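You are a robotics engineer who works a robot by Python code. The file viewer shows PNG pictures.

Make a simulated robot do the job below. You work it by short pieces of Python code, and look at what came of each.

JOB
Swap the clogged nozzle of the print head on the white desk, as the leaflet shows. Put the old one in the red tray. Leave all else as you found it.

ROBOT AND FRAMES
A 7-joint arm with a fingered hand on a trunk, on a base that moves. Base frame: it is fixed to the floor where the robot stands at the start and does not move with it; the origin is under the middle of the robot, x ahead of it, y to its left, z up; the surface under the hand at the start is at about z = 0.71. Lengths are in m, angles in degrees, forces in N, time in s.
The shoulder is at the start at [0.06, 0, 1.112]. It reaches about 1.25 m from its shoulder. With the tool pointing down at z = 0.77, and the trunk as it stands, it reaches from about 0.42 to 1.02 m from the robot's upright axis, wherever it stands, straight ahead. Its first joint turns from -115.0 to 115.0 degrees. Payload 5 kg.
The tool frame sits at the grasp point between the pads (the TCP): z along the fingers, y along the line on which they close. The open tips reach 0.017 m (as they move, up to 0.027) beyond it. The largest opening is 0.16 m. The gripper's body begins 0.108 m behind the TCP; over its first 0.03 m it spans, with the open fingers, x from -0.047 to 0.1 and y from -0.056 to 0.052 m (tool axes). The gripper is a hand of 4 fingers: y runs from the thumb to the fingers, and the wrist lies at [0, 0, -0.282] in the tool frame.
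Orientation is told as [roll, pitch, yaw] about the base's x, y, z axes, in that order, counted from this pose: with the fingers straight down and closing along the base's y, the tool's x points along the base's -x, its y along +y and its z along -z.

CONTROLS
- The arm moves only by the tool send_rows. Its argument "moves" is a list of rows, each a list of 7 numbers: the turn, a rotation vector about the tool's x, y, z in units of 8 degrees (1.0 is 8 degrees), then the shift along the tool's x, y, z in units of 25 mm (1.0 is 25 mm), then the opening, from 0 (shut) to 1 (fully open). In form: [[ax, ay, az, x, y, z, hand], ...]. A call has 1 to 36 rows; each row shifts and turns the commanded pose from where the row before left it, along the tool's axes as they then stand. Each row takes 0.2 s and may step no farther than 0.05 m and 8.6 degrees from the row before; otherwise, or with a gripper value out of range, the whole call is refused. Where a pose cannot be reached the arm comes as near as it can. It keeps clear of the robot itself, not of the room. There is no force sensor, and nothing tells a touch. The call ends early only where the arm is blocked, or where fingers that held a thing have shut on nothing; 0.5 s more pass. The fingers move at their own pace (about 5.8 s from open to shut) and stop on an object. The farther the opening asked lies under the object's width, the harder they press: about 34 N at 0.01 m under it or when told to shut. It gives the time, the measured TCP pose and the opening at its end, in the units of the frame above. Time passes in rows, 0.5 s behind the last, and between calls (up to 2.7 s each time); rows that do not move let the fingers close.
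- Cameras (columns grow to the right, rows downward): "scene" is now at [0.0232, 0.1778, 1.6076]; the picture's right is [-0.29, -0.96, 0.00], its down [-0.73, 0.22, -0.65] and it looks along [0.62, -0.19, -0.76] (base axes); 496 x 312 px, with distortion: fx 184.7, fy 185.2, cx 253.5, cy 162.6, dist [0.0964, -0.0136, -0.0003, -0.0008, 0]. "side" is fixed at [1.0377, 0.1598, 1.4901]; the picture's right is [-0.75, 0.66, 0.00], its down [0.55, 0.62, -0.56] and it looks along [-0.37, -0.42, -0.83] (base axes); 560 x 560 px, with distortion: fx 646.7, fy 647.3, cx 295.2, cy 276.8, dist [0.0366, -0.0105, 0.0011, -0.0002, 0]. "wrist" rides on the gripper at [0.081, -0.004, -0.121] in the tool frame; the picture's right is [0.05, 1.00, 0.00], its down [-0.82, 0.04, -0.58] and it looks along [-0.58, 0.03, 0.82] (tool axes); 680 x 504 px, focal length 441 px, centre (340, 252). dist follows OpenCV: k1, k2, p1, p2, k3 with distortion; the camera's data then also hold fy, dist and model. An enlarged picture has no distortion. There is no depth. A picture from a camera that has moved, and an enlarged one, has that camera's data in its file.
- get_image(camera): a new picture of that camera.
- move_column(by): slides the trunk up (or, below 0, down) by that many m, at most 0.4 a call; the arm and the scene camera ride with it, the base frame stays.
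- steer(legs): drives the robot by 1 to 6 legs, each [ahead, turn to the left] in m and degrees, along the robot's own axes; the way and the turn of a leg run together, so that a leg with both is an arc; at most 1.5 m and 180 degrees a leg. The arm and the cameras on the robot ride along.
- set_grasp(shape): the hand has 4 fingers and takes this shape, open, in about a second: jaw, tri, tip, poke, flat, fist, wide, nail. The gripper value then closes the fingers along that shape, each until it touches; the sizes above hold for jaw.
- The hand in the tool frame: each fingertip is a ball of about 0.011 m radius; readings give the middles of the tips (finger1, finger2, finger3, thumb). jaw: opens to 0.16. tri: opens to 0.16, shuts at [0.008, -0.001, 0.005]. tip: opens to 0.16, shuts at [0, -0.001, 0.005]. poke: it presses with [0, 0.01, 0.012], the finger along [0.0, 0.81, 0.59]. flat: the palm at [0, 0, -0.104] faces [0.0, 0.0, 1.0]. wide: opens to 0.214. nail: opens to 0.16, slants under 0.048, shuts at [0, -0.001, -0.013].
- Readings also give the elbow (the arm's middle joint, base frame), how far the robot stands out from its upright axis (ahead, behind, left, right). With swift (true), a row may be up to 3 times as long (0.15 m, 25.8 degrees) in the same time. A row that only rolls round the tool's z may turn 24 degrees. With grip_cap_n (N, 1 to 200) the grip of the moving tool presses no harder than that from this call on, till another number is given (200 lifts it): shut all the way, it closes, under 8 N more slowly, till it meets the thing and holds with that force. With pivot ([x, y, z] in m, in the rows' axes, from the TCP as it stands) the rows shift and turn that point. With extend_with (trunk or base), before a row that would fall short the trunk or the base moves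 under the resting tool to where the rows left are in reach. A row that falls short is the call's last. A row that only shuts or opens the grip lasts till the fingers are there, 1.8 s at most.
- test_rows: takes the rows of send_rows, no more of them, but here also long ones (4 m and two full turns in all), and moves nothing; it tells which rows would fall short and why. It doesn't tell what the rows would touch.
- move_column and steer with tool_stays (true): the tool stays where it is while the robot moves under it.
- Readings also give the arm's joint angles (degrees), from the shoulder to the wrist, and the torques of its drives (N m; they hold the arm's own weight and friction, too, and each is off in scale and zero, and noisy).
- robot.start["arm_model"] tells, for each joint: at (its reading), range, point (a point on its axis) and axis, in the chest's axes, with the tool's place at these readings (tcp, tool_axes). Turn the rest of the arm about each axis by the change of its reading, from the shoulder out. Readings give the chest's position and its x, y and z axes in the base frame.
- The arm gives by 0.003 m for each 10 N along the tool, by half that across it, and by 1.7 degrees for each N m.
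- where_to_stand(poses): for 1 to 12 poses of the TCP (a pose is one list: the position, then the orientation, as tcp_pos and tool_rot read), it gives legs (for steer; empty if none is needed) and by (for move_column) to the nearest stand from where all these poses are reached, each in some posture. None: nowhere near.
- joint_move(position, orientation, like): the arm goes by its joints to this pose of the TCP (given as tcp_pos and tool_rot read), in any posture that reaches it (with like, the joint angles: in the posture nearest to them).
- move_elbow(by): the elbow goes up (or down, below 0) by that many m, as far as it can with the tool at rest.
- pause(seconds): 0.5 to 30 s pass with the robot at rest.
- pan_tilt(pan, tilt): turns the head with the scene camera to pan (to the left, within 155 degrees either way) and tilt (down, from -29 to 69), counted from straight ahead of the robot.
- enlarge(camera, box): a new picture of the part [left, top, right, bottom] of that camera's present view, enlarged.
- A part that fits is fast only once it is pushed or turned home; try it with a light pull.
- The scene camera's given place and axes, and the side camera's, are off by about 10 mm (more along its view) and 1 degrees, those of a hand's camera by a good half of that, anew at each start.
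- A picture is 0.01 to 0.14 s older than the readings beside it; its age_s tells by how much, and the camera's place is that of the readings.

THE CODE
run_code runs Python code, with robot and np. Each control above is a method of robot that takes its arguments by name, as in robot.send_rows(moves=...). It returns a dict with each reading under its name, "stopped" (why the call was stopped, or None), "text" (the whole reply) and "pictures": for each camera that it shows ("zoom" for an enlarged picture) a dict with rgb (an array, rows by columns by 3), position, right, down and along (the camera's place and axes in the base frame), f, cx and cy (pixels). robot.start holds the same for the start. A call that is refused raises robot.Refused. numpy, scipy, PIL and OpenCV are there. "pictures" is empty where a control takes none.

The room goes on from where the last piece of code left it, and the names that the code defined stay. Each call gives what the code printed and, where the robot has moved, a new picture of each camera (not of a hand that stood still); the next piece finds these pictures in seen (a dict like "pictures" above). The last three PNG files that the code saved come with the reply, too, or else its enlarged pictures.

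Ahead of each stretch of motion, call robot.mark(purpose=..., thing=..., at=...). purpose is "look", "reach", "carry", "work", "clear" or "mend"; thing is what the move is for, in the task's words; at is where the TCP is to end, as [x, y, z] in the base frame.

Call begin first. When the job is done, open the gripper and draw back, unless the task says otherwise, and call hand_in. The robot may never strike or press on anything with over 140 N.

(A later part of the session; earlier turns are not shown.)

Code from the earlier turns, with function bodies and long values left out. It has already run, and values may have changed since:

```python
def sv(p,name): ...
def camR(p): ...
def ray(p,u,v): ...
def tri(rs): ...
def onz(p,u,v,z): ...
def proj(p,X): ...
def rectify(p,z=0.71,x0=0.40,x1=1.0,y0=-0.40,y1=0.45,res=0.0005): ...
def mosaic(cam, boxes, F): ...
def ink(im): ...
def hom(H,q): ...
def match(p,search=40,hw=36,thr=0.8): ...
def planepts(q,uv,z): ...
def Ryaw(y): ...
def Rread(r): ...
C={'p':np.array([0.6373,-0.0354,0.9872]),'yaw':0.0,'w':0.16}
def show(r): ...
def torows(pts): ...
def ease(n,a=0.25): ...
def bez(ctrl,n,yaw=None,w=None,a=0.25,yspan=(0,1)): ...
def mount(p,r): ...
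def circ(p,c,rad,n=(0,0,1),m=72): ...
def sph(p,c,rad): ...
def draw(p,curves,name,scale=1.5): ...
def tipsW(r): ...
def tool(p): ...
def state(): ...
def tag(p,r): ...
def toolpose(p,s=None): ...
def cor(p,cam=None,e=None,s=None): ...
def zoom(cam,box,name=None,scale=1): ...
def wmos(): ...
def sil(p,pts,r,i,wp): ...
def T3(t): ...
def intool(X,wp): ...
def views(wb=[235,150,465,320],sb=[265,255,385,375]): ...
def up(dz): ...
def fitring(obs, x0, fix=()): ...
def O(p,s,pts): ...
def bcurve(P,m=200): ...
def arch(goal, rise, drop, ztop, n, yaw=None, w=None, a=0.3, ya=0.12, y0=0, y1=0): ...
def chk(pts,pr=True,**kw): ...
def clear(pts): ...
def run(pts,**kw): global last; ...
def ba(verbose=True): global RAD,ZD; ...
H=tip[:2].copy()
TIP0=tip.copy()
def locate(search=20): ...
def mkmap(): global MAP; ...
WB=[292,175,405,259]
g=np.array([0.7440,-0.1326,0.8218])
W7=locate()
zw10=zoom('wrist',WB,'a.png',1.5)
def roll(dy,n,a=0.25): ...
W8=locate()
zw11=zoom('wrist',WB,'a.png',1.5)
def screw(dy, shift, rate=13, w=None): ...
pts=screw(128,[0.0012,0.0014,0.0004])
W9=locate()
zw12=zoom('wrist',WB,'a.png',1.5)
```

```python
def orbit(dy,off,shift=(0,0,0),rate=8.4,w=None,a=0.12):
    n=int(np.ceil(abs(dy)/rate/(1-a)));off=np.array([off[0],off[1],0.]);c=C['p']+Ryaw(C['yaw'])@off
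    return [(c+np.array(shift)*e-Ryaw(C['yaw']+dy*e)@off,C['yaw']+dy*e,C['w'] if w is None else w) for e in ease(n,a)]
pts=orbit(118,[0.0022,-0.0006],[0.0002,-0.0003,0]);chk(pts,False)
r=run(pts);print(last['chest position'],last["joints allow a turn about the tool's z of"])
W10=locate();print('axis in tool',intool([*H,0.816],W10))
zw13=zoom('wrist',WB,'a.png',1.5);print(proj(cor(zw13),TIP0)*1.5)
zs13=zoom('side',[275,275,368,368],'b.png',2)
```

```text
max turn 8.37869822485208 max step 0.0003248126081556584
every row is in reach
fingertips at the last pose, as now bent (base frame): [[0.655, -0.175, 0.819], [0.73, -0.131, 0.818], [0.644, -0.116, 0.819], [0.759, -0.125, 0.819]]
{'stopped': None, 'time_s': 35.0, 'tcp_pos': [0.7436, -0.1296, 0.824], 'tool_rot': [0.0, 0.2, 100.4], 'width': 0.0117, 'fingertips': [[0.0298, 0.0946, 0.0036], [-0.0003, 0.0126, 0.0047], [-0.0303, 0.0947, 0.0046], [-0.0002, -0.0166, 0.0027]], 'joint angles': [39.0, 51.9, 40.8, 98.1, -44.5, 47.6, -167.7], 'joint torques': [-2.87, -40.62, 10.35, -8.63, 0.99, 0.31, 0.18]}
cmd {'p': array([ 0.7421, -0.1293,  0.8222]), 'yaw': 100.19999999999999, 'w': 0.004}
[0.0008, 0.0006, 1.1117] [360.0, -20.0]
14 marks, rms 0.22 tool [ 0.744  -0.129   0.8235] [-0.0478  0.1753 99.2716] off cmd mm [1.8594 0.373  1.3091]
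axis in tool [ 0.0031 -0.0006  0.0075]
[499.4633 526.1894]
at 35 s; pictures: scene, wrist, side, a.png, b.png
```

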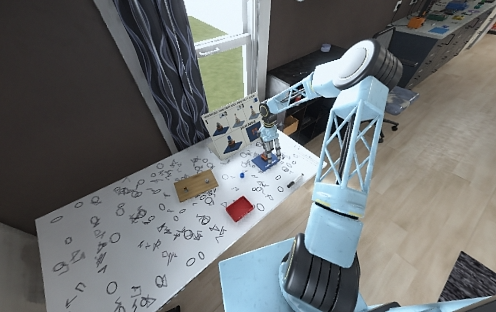

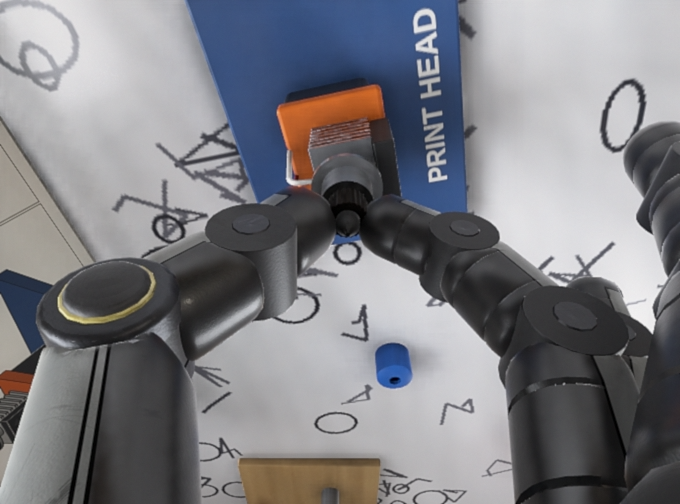

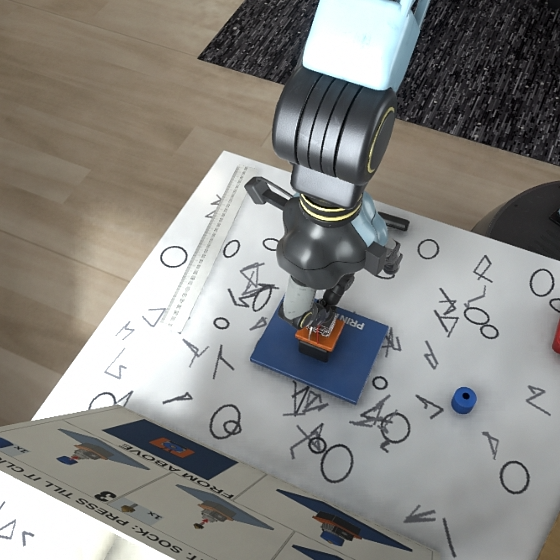

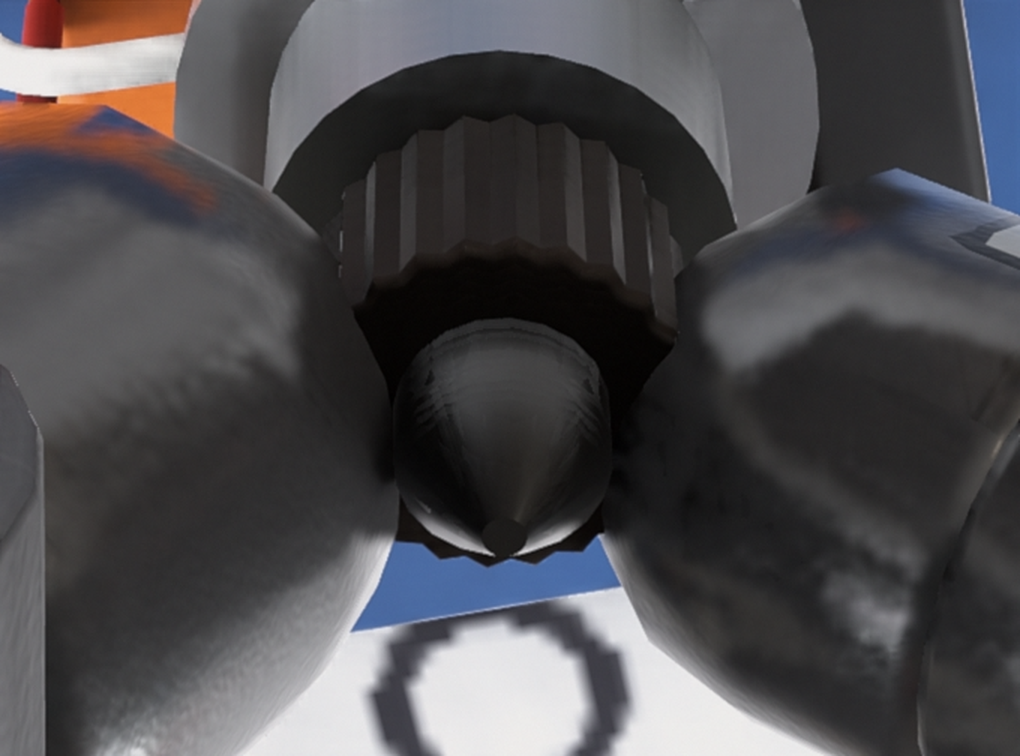

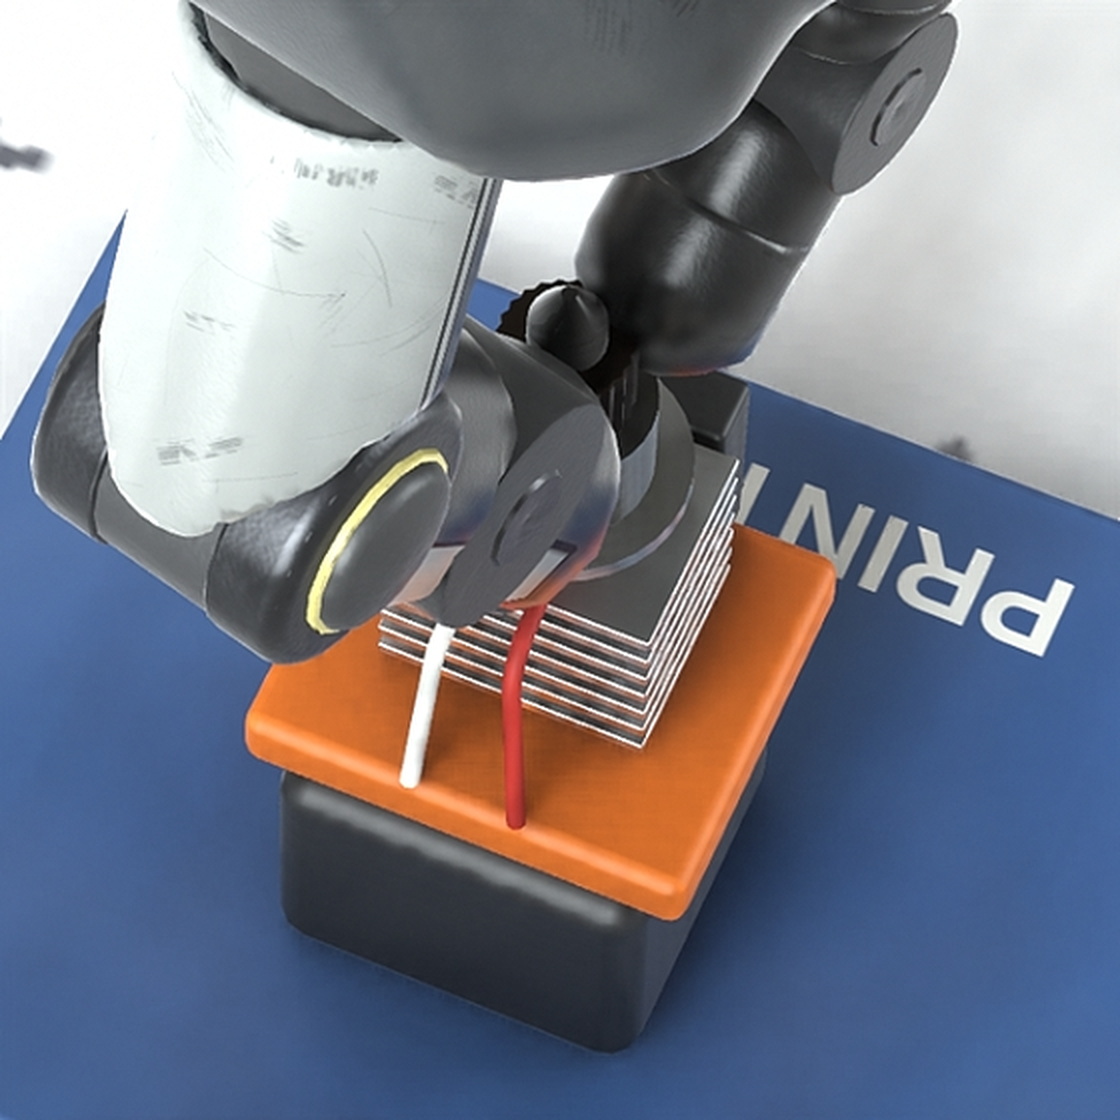

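```python
H=np.array([0.7450,-0.1316])
def spin(dy,shift,peak,ramp=4,w=None):
    # gentle start (with the shift), then rows that only roll
    s=np.sign(dy);head=[2.5,5.5,8.4];x=8.4
    while x+ramp<peak: x+=ramp;head.append(x)
    tail=head[::-1];rest=abs(dy)-2*sum(head);n=int(np.ceil(rest/peak))
    st=np.r_[head,np.full(n,rest/n),tail];ys=C['yaw']+s*np.cumsum(st)
    return [(C['p']+np.array(shift)*min(1,(i+1)/3),y,C['w'] if w is None else w) for i,y in enumerate(ys)]
robot.mark(purpose='work',thing='unscrew the old nozzle: wind the wrist back for the next stroke',at=[H[0],H[1],0.822])
g=np.array([0.7439,-0.1322,0.8218])
pts=[(C['p'].copy(),C['yaw'],0.028)]+spin(-343,g-C['p'],22,4,w=0.028);print(len(pts));chk(pts,False)
r=run(pts)
W11=locate();print('axis in tool',intool([*H,0.816],W11))
zw14=zoom('wrist',WB,'a.png',1.5);print(proj(cor(zw14),[*H,TIP0[2]+0.00067])*1.5)
zs14=zoom('side',[275,275,368,368],'b.png',2)
```

```text
23
max turn 21.180000000000007 max step 0.001127051781889792
every row is in reach
fingertips at the last pose, as now bent (base frame): [[0.674, -0.201, 0.819], [0.733, -0.137, 0.818], [0.646, -0.148, 0.819], [0.76, -0.123, 0.82]]
{'stopped': None, 'time_s': 41.1, 'tcp_pos': [0.7448, -0.1313, 0.8234], 'tool_rot': [0.1, 0.1, 117.2], 'width': 0.0273, 'fingertips': [[0.0305, 0.1251, -0.0146], [0.0003, 0.0242, 0.0066], [-0.0298, 0.1243, -0.0148], [-0.0001, -0.0276, 0.004]], 'joint angles': [-15.6, 51.0, -38.0, 97.8, 41.4, 46.3, 110.8], 'joint torques': [-1.81, -42.48, -8.65, -10.74, 0.23, 0.06, -0.1]}
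cmd {'p': array([ 0.7439, -0.1322,  0.8218]), 'yaw': -242.79999999999995, 'w': 0.028}
15 marks, rms 0.07 tool [ 0.7444 -0.131   0.8221] [ -0.0725  -0.1339 117.2653] off cmd mm [0.5228 1.2107 0.3154]
axis in tool [ 0.0008 -0.0002  0.0061]
[506.6304 613.937 ]
at 41 s; pictures: scene, wrist, side, a.png, b.png
```

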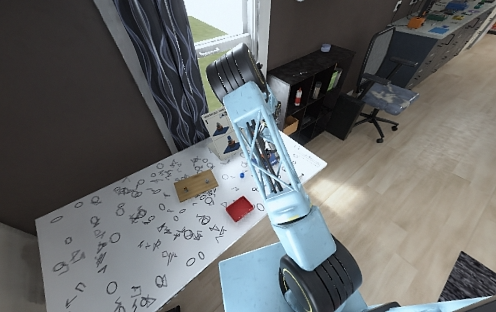

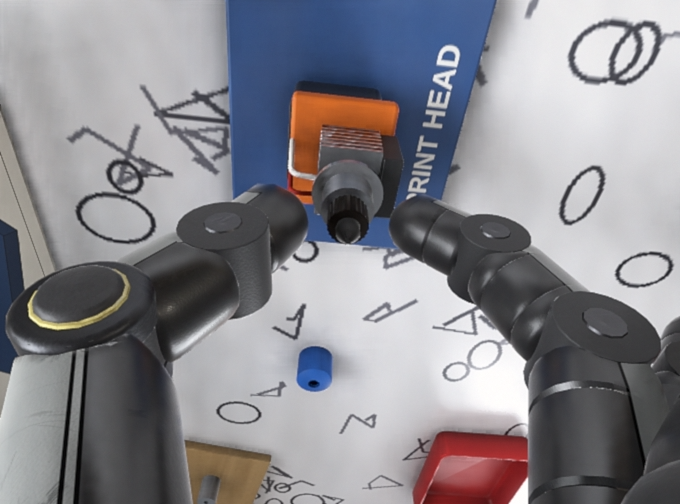

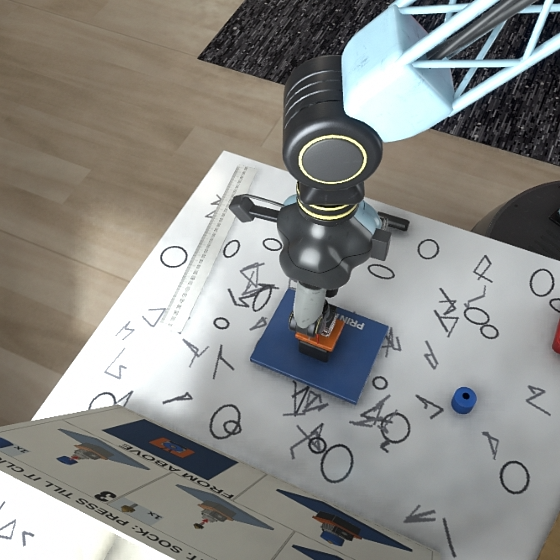

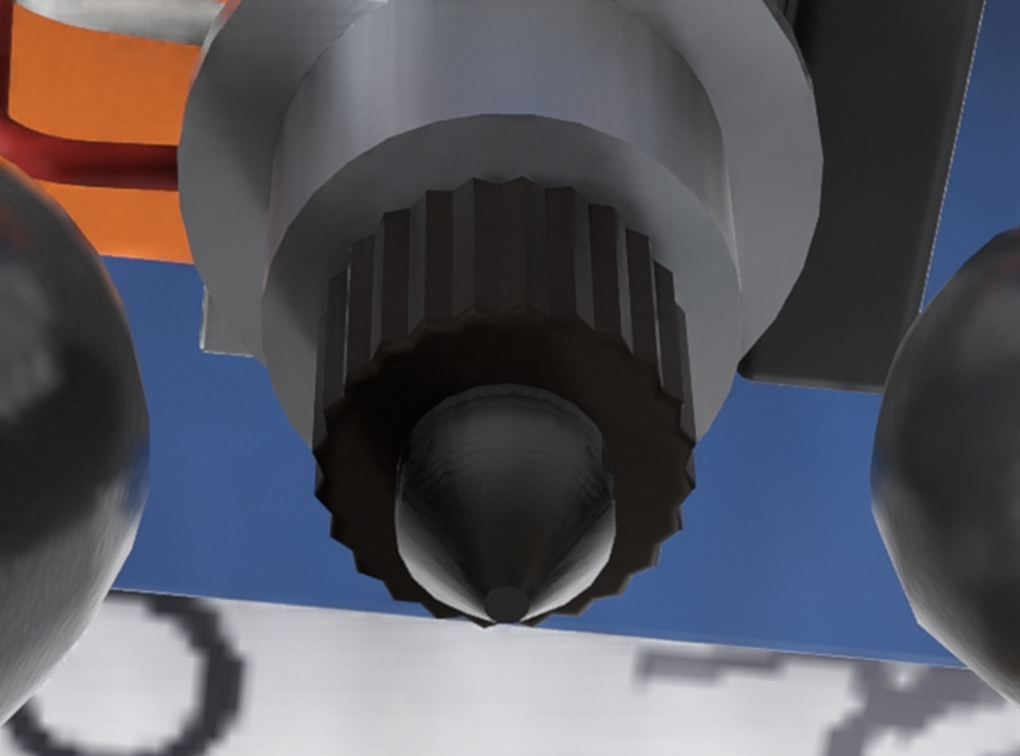

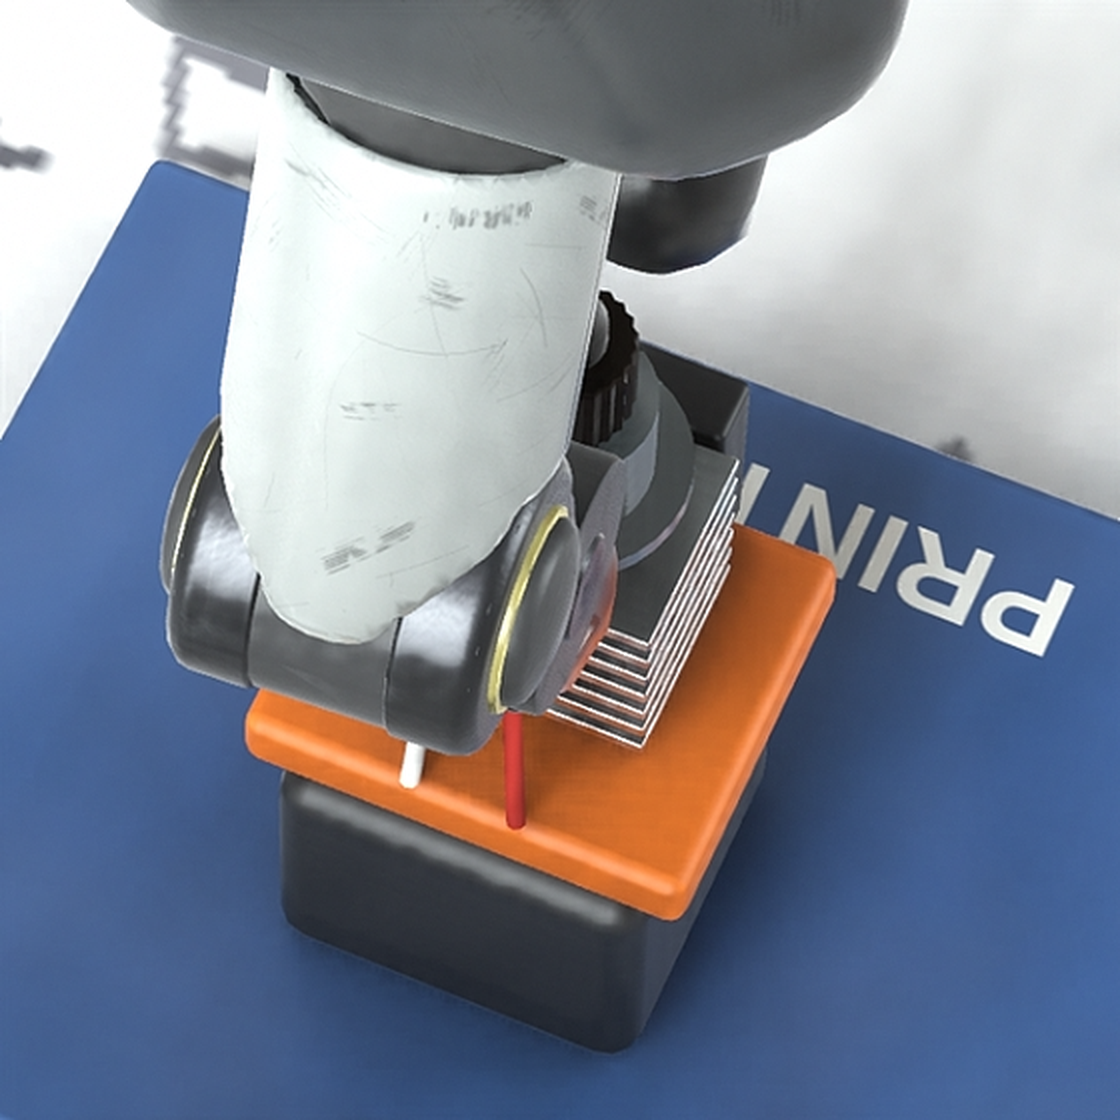

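```python
robot.mark(purpose='work',thing='unscrew the old nozzle',at=[H[0],H[1],0.823])
g=C['p']+Ryaw(C['yaw'])@np.array([0.001,0,0])
r=run([(g,C['yaw'],0.020),(g,C['yaw'],0.006)],grip_cap_n=16)
zw15=zoom('wrist',WB,'a.png',1.5)
r=run(spin(200,[0,0,0.0003],12,2))
W12=locate();print('axis in tool',intool([*H,0.816],W12))
zw16=zoom('wrist',WB,'b.png',1.5);print(proj(cor(zw16),[*H,TIP0[2]+0.00105])*1.5)
zs16=zoom('side',[275,275,368,368],'c.png',2)
```

```text
{'stopped': None, 'time_s': 43.0, 'tcp_pos': [0.7453, -0.1312, 0.8229], 'tool_rot': [0.2, 0.0, 117.3], 'width': 0.0153, 'fingertips': [[0.0297, 0.1134, -0.0054], [0.001, 0.0143, 0.0052], [-0.0306, 0.1132, -0.0049], [-0.0008, -0.0176, 0.0024]], 'joint angles': [-15.7, 51.1, -38.1, 97.6, 41.3, 46.5, 110.9], 'joint torques': [-1.78, -42.68, -8.94, -12.86, 0.48, -0.59, -0.09]}
cmd {'p': array([ 0.7444, -0.1331,  0.8218]), 'yaw': -242.79999999999995, 'w': 0.006}
{'stopped': None, 'time_s': 47.5, 'tcp_pos': [0.7461, -0.1327, 0.8227], 'tool_rot': [0.1, -0.1, -42.6], 'width': 0.014, 'fingertips': [[0.0299, 0.0948, 0.0049], [0.001, 0.0143, 0.0052], [-0.0299, 0.095, 0.0043], [-0.0002, -0.017, 0.0029]], 'joint angles': [17.5, 44.5, 9.1, 97.7, -10.3, 38.4, -50.2], 'joint torques': [-2.43, -42.58, 3.18, -10.32, 0.76, 0.92, 0.19]}
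cmd {'p': array([ 0.7444, -0.1331,  0.8221]), 'yaw': -42.799999999999926, 'w': 0.006}
9 marks, rms 0.085 tool [ 0.7449 -0.132   0.8226] [  0.1654  -0.1427 -43.5387] off cmd mm [0.549  1.0755 0.5374]
axis in tool [0.0002 0.0003 0.0066]
[523.1843 626.1225]
at 47 s; pictures: scene, wrist, side, a.png, b.png, c.png
```

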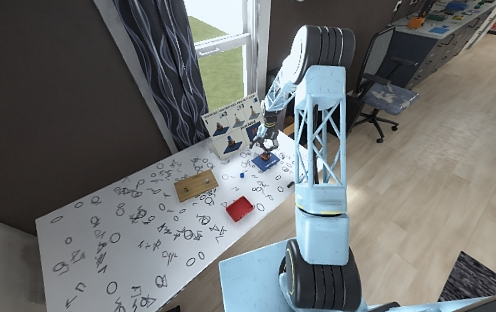

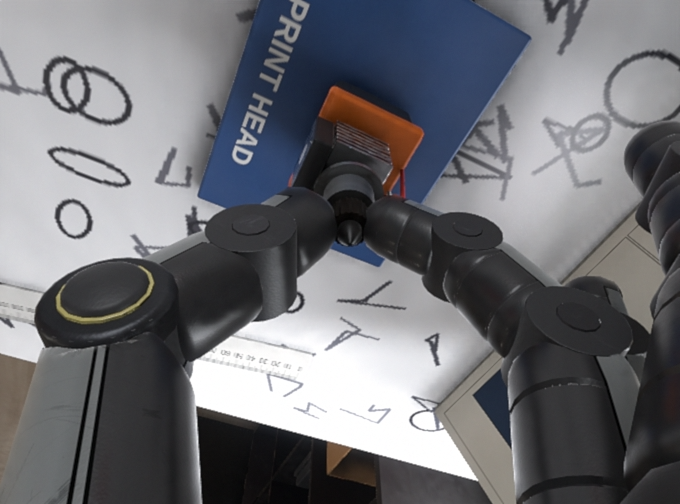

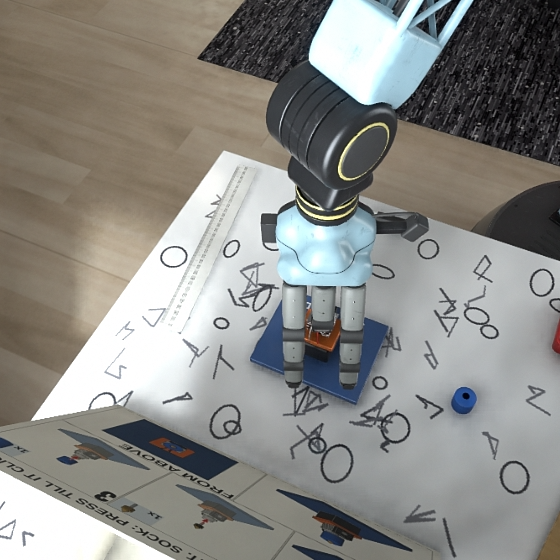

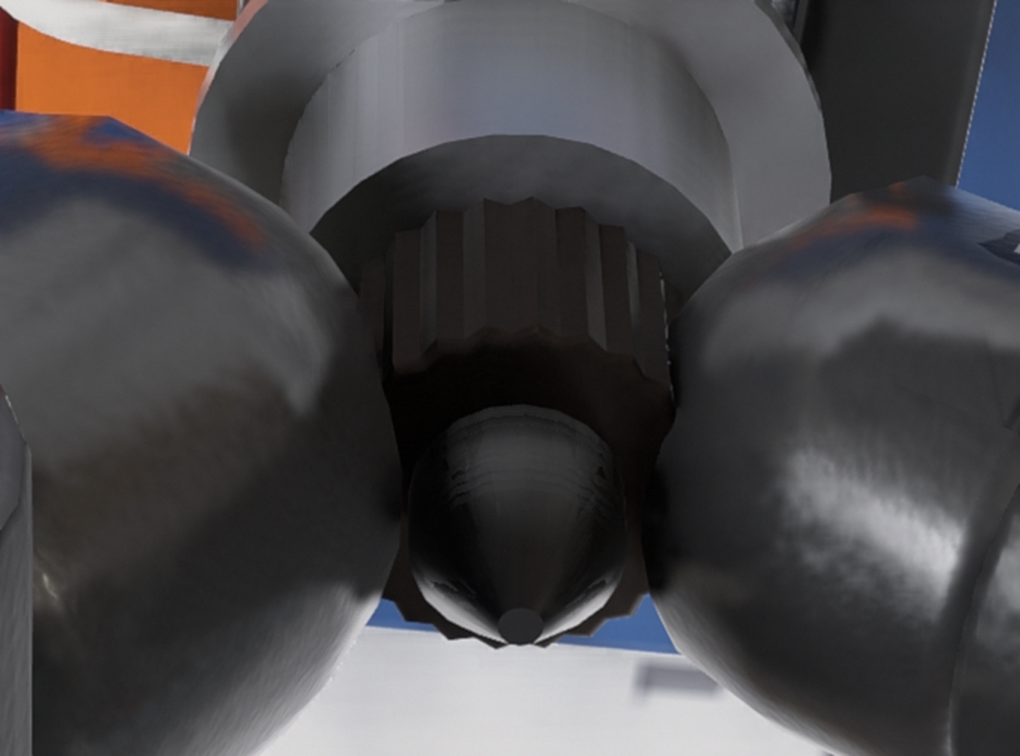

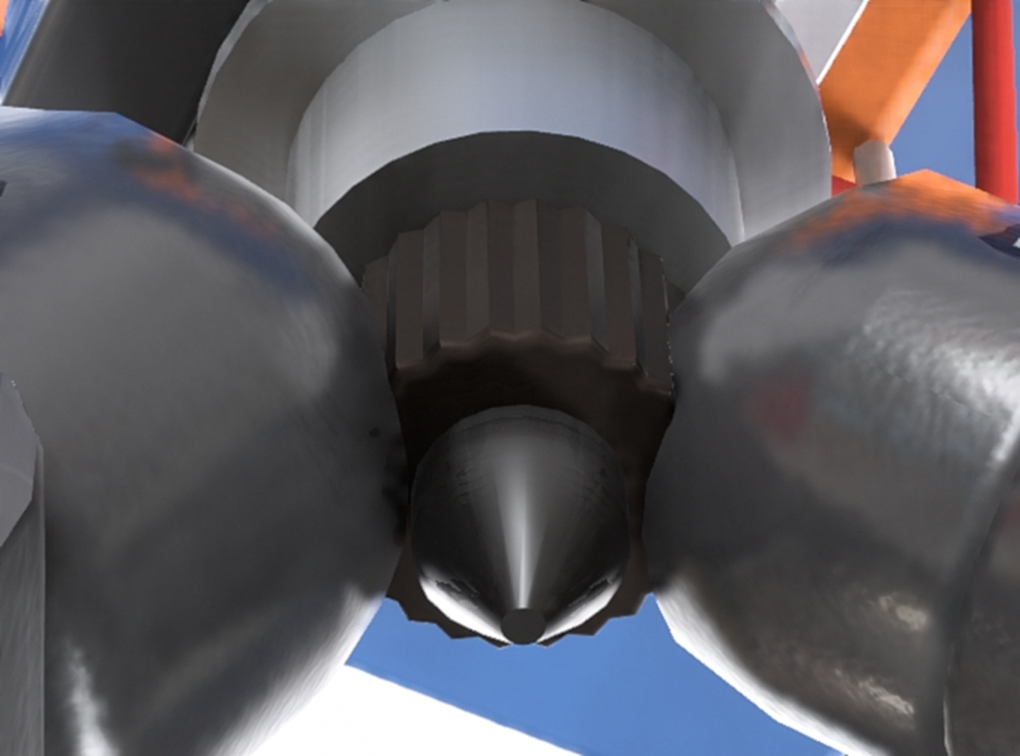

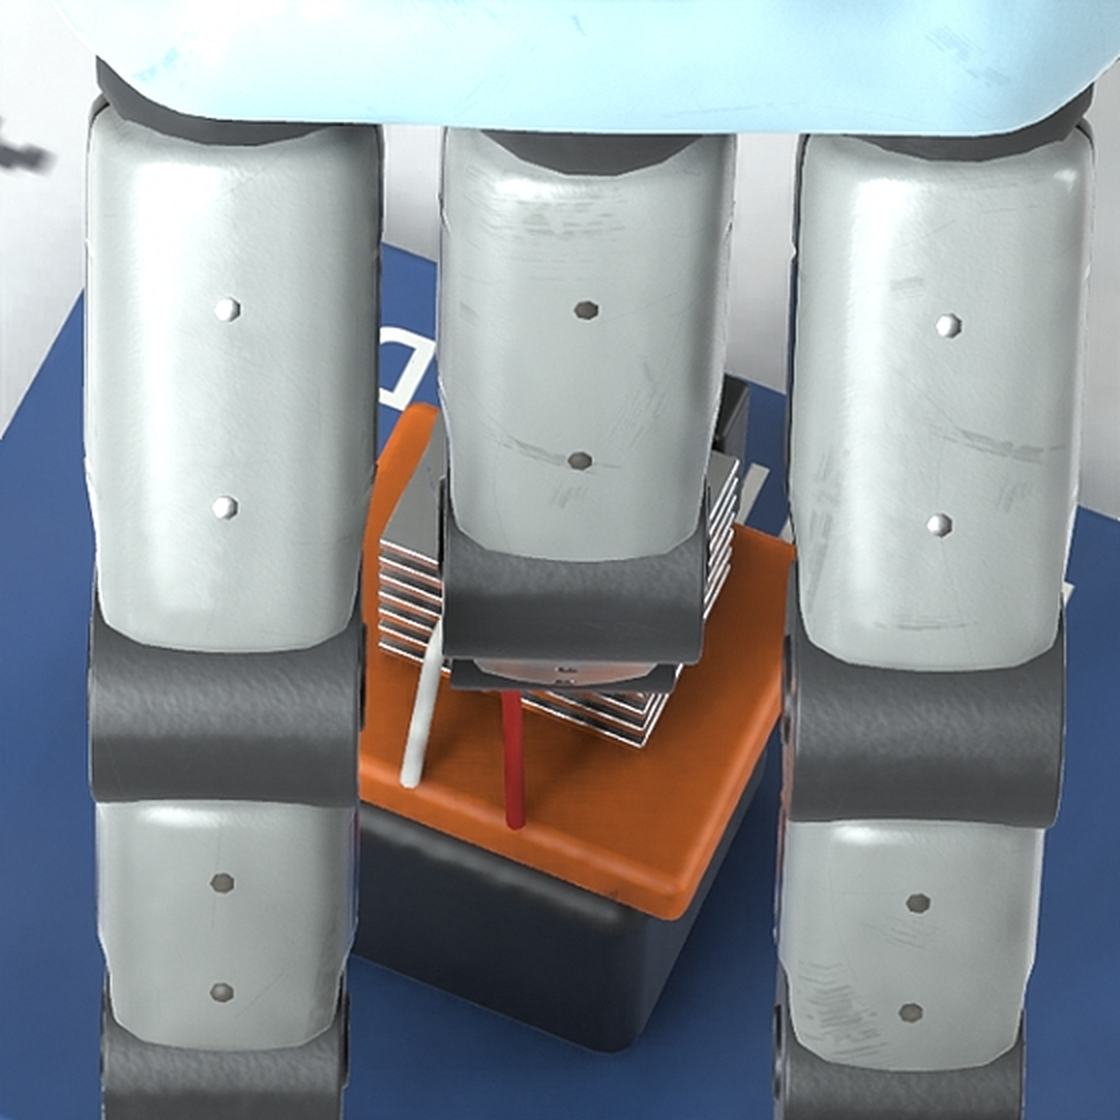

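```python
r=run(spin(143,[0,0,0.0011],12,2))
W13=locate();print('axis in tool',intool([*H,0.816],W13))
zw17=zoom('wrist',WB,'a.png',1.5);print(proj(cor(zw17),[*H,TIP0[2]+0.00133])*1.5)
zs17=zoom('side',[275,275,368,368],'b.png',2)
```

```text
{'stopped': None, 'time_s': 51.0, 'tcp_pos': [0.7447, -0.1312, 0.8235], 'tool_rot': [0.2, 0.0, 100.4], 'width': 0.0116, 'fingertips': [[0.0299, 0.0948, 0.0049], [-0.0007, 0.0153, 0.0045], [-0.0299, 0.095, 0.0043], [-0.0002, -0.017, 0.0029]], 'joint angles': [39.8, 52.6, 41.9, 97.5, -45.3, 48.4, -167.6], 'joint torques': [0.42, -44.45, 9.71, -11.6, -0.25, 0.01, -0.12]}
cmd {'p': array([ 0.7444, -0.1331,  0.8232]), 'yaw': 100.20000000000005, 'w': 0.006}
12 marks, rms 0.202 tool [ 0.7458 -0.1315  0.8236] [-0.0658  0.0358 99.9609] off cmd mm [1.4001 1.5656 0.392 ]
axis in tool [-0.0001  0.0008  0.0076]
[532.8463 621.6711]
at 51 s; pictures: scene, wrist, side, a.png, b.png
```

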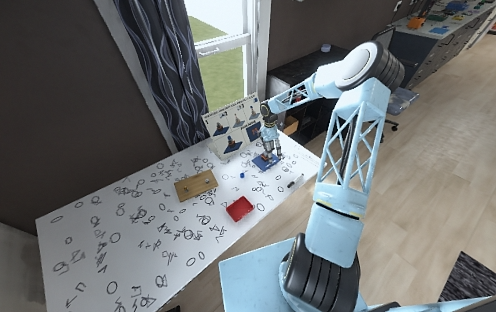

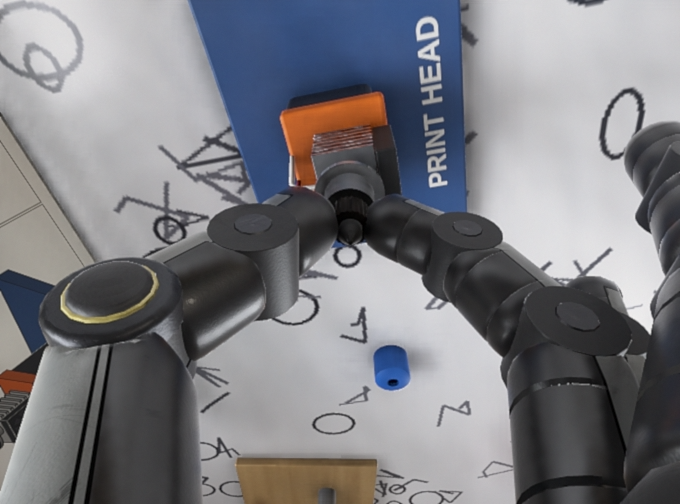

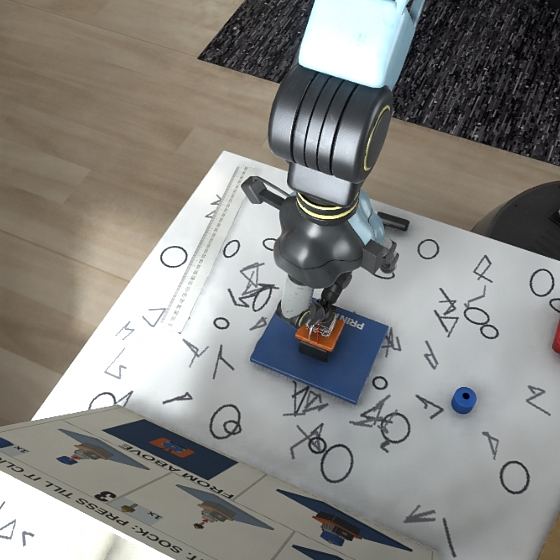

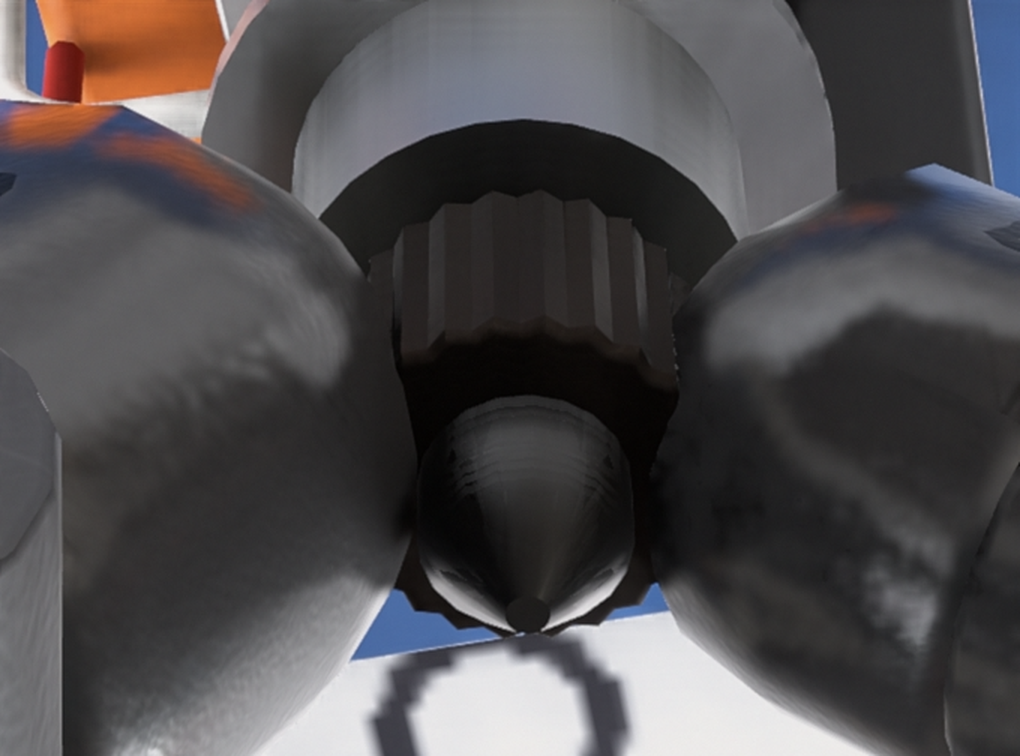

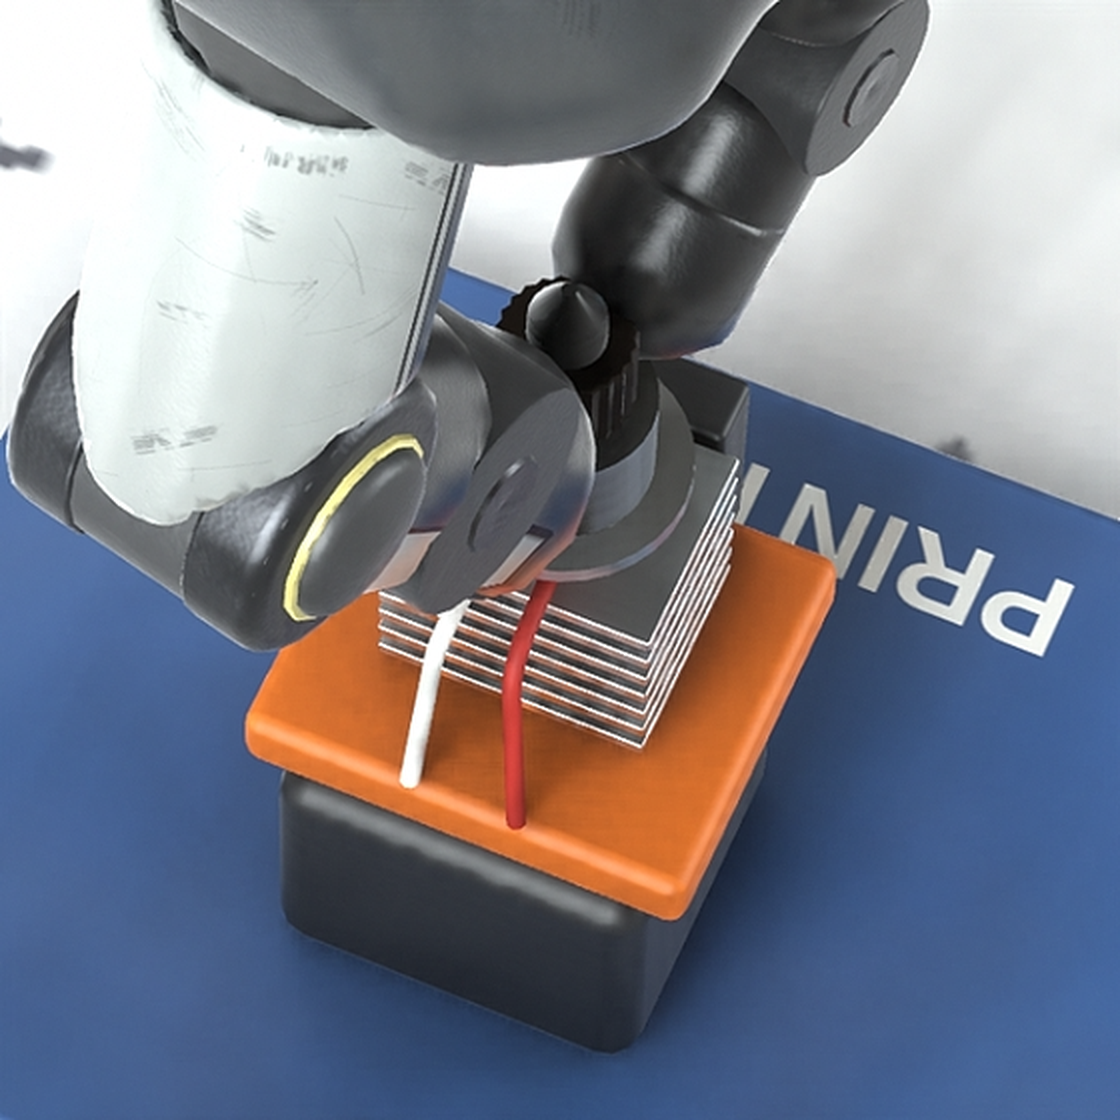

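```python
robot.mark(purpose='work',thing='unscrew the old nozzle: wind the wrist back for the next stroke',at=[H[0],H[1],0.823])
g=np.array([0.7444,-0.1330,0.8225])
r=run([(C['p'].copy(),C['yaw'],0.028)]+spin(-343,g-C['p'],22,4,w=0.028))
W14=locate();print('axis in tool',intool([*H,0.816],W14))
zw18=zoom('wrist',WB,'a.png',1.5);print(proj(cor(zw18),[*H,TIP0[2]+0.00133])*1.5)
```

```text
{'stopped': None, 'time_s': 57.1, 'tcp_pos': [0.7455, -0.1319, 0.823], 'tool_rot': [0.0, -0.1, 117.1], 'width': 0.0306, 'fingertips': [[0.03, 0.1238, -0.0151], [0.0004, 0.0237, 0.0066], [-0.0303, 0.1258, -0.0152], [0.0002, -0.0266, 0.0036]], 'joint angles': [-16.1, 51.2, -38.8, 97.7, 42.3, 46.9, 110.3], 'joint torques': [-1.04, -42.14, -9.36, -11.04, 0.29, 0.02, -0.09]}
cmd {'p': array([ 0.7444, -0.133 ,  0.8225]), 'yaw': -242.7999999999999, 'w': 0.028}
15 marks, rms 0.066 tool [ 0.7449 -0.1324  0.8236] [ -0.0682  -0.1409 117.265 ] off cmd mm [0.5185 0.6022 1.0818]
axis in tool [-0.0007 -0.0004  0.0076]
[498.2226 634.9411]
at 57 s; pictures: scene, wrist, side, a.png
```

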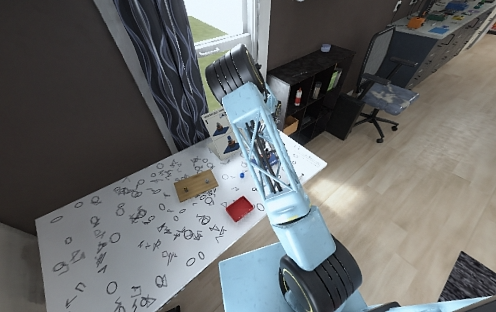

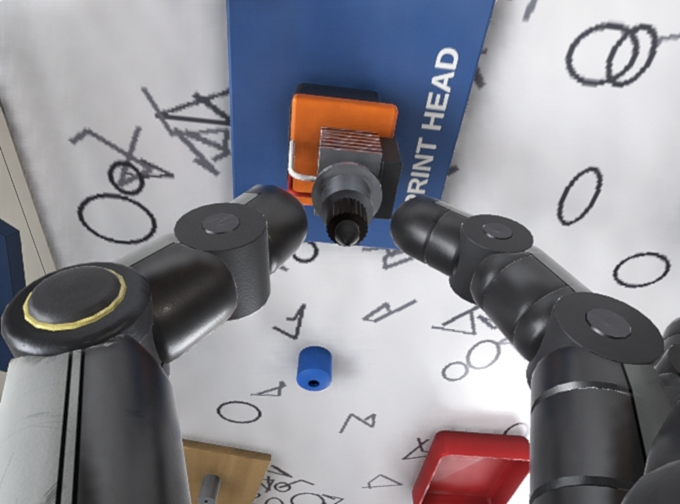

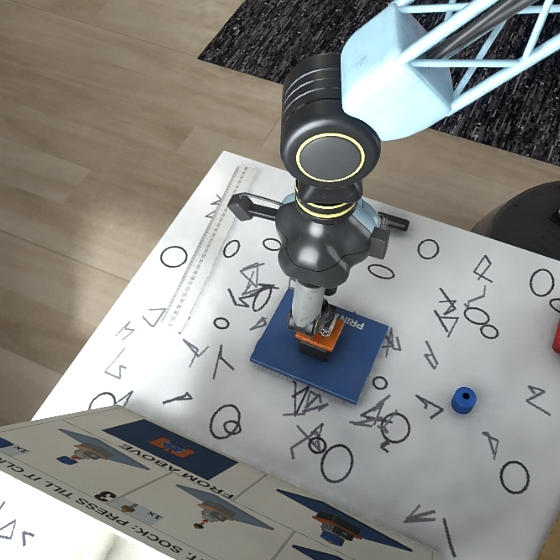

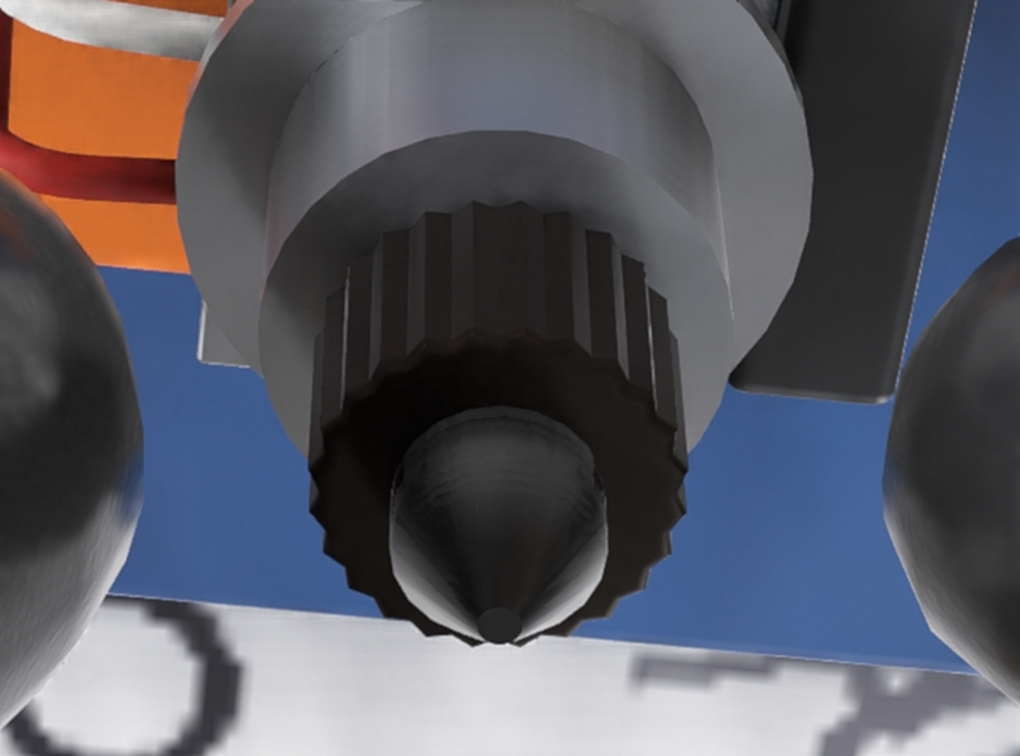

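```python
robot.mark(purpose='work',thing='unscrew the old nozzle',at=[H[0],H[1],0.824])
g=C['p']+[0.0002,0,-0.0004]
r=run([(g,C['yaw'],0.020),(g,C['yaw'],0.006)],grip_cap_n=16)
zw19=zoom('wrist',WB,'a.png',1.5)
r=run(spin(120,[0,0,0.0013],12,2))
W15=locate();print('axis in tool',intool([*H,0.816],W15))
zw20=zoom('wrist',WB,'b.png',1.5);print(proj(cor(zw20),[*H,TIP0[2]+0.00157])*1.5)
zs20=zoom('side',[275,275,368,368],'c.png',2)
```

```text
{'stopped': None, 'time_s': 59.1, 'tcp_pos': [0.7446, -0.132, 0.823], 'tool_rot': [0.1, -0.2, 117.3], 'width': 0.0132, 'fingertips': [[0.0297, 0.1092, -0.0035], [-0.0007, 0.0151, 0.0051], [-0.0295, 0.1111, -0.0036], [0.0002, -0.0177, 0.0027]], 'joint angles': [-16.0, 51.3, -38.8, 97.5, 42.2, 46.9, 110.2], 'joint torques': [-1.47, -43.13, -9.28, -11.29, 0.26, 0.0, -0.16]}
cmd {'p': array([ 0.7446, -0.133 ,  0.8221]), 'yaw': -242.7999999999999, 'w': 0.006}
{'stopped': None, 'time_s': 62.4, 'tcp_pos': [0.7449, -0.1314, 0.823], 'tool_rot': [0.0, 0.0, -122.8], 'width': 0.0127, 'fingertips': [[0.03, 0.0948, 0.0044], [-0.0007, 0.0151, 0.0051], [-0.0302, 0.0957, 0.0045], [0.0002, -0.0177, 0.0027]], 'joint angles': [3.2, 44.5, -10.6, 97.7, 11.7, 38.9, 12.8], 'joint torques': [-0.78, -47.51, -2.49, -14.85, 0.29, -0.61, -0.21]}
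cmd {'p': array([ 0.7446, -0.133 ,  0.8234]), 'yaw': -122.79999999999988, 'w': 0.006}
6 marks, rms 0.139 tool [ 0.7446 -0.1312  0.823 ] [   0.0195   -0.0884 -122.7969] off cmd mm [ 0.0444  1.8252 -0.3668]
axis in tool [-0.0002  0.0005  0.007 ]
[526.7619 637.0168]
at 62 s; pictures: scene, wrist, side, a.png, b.png, c.png
```

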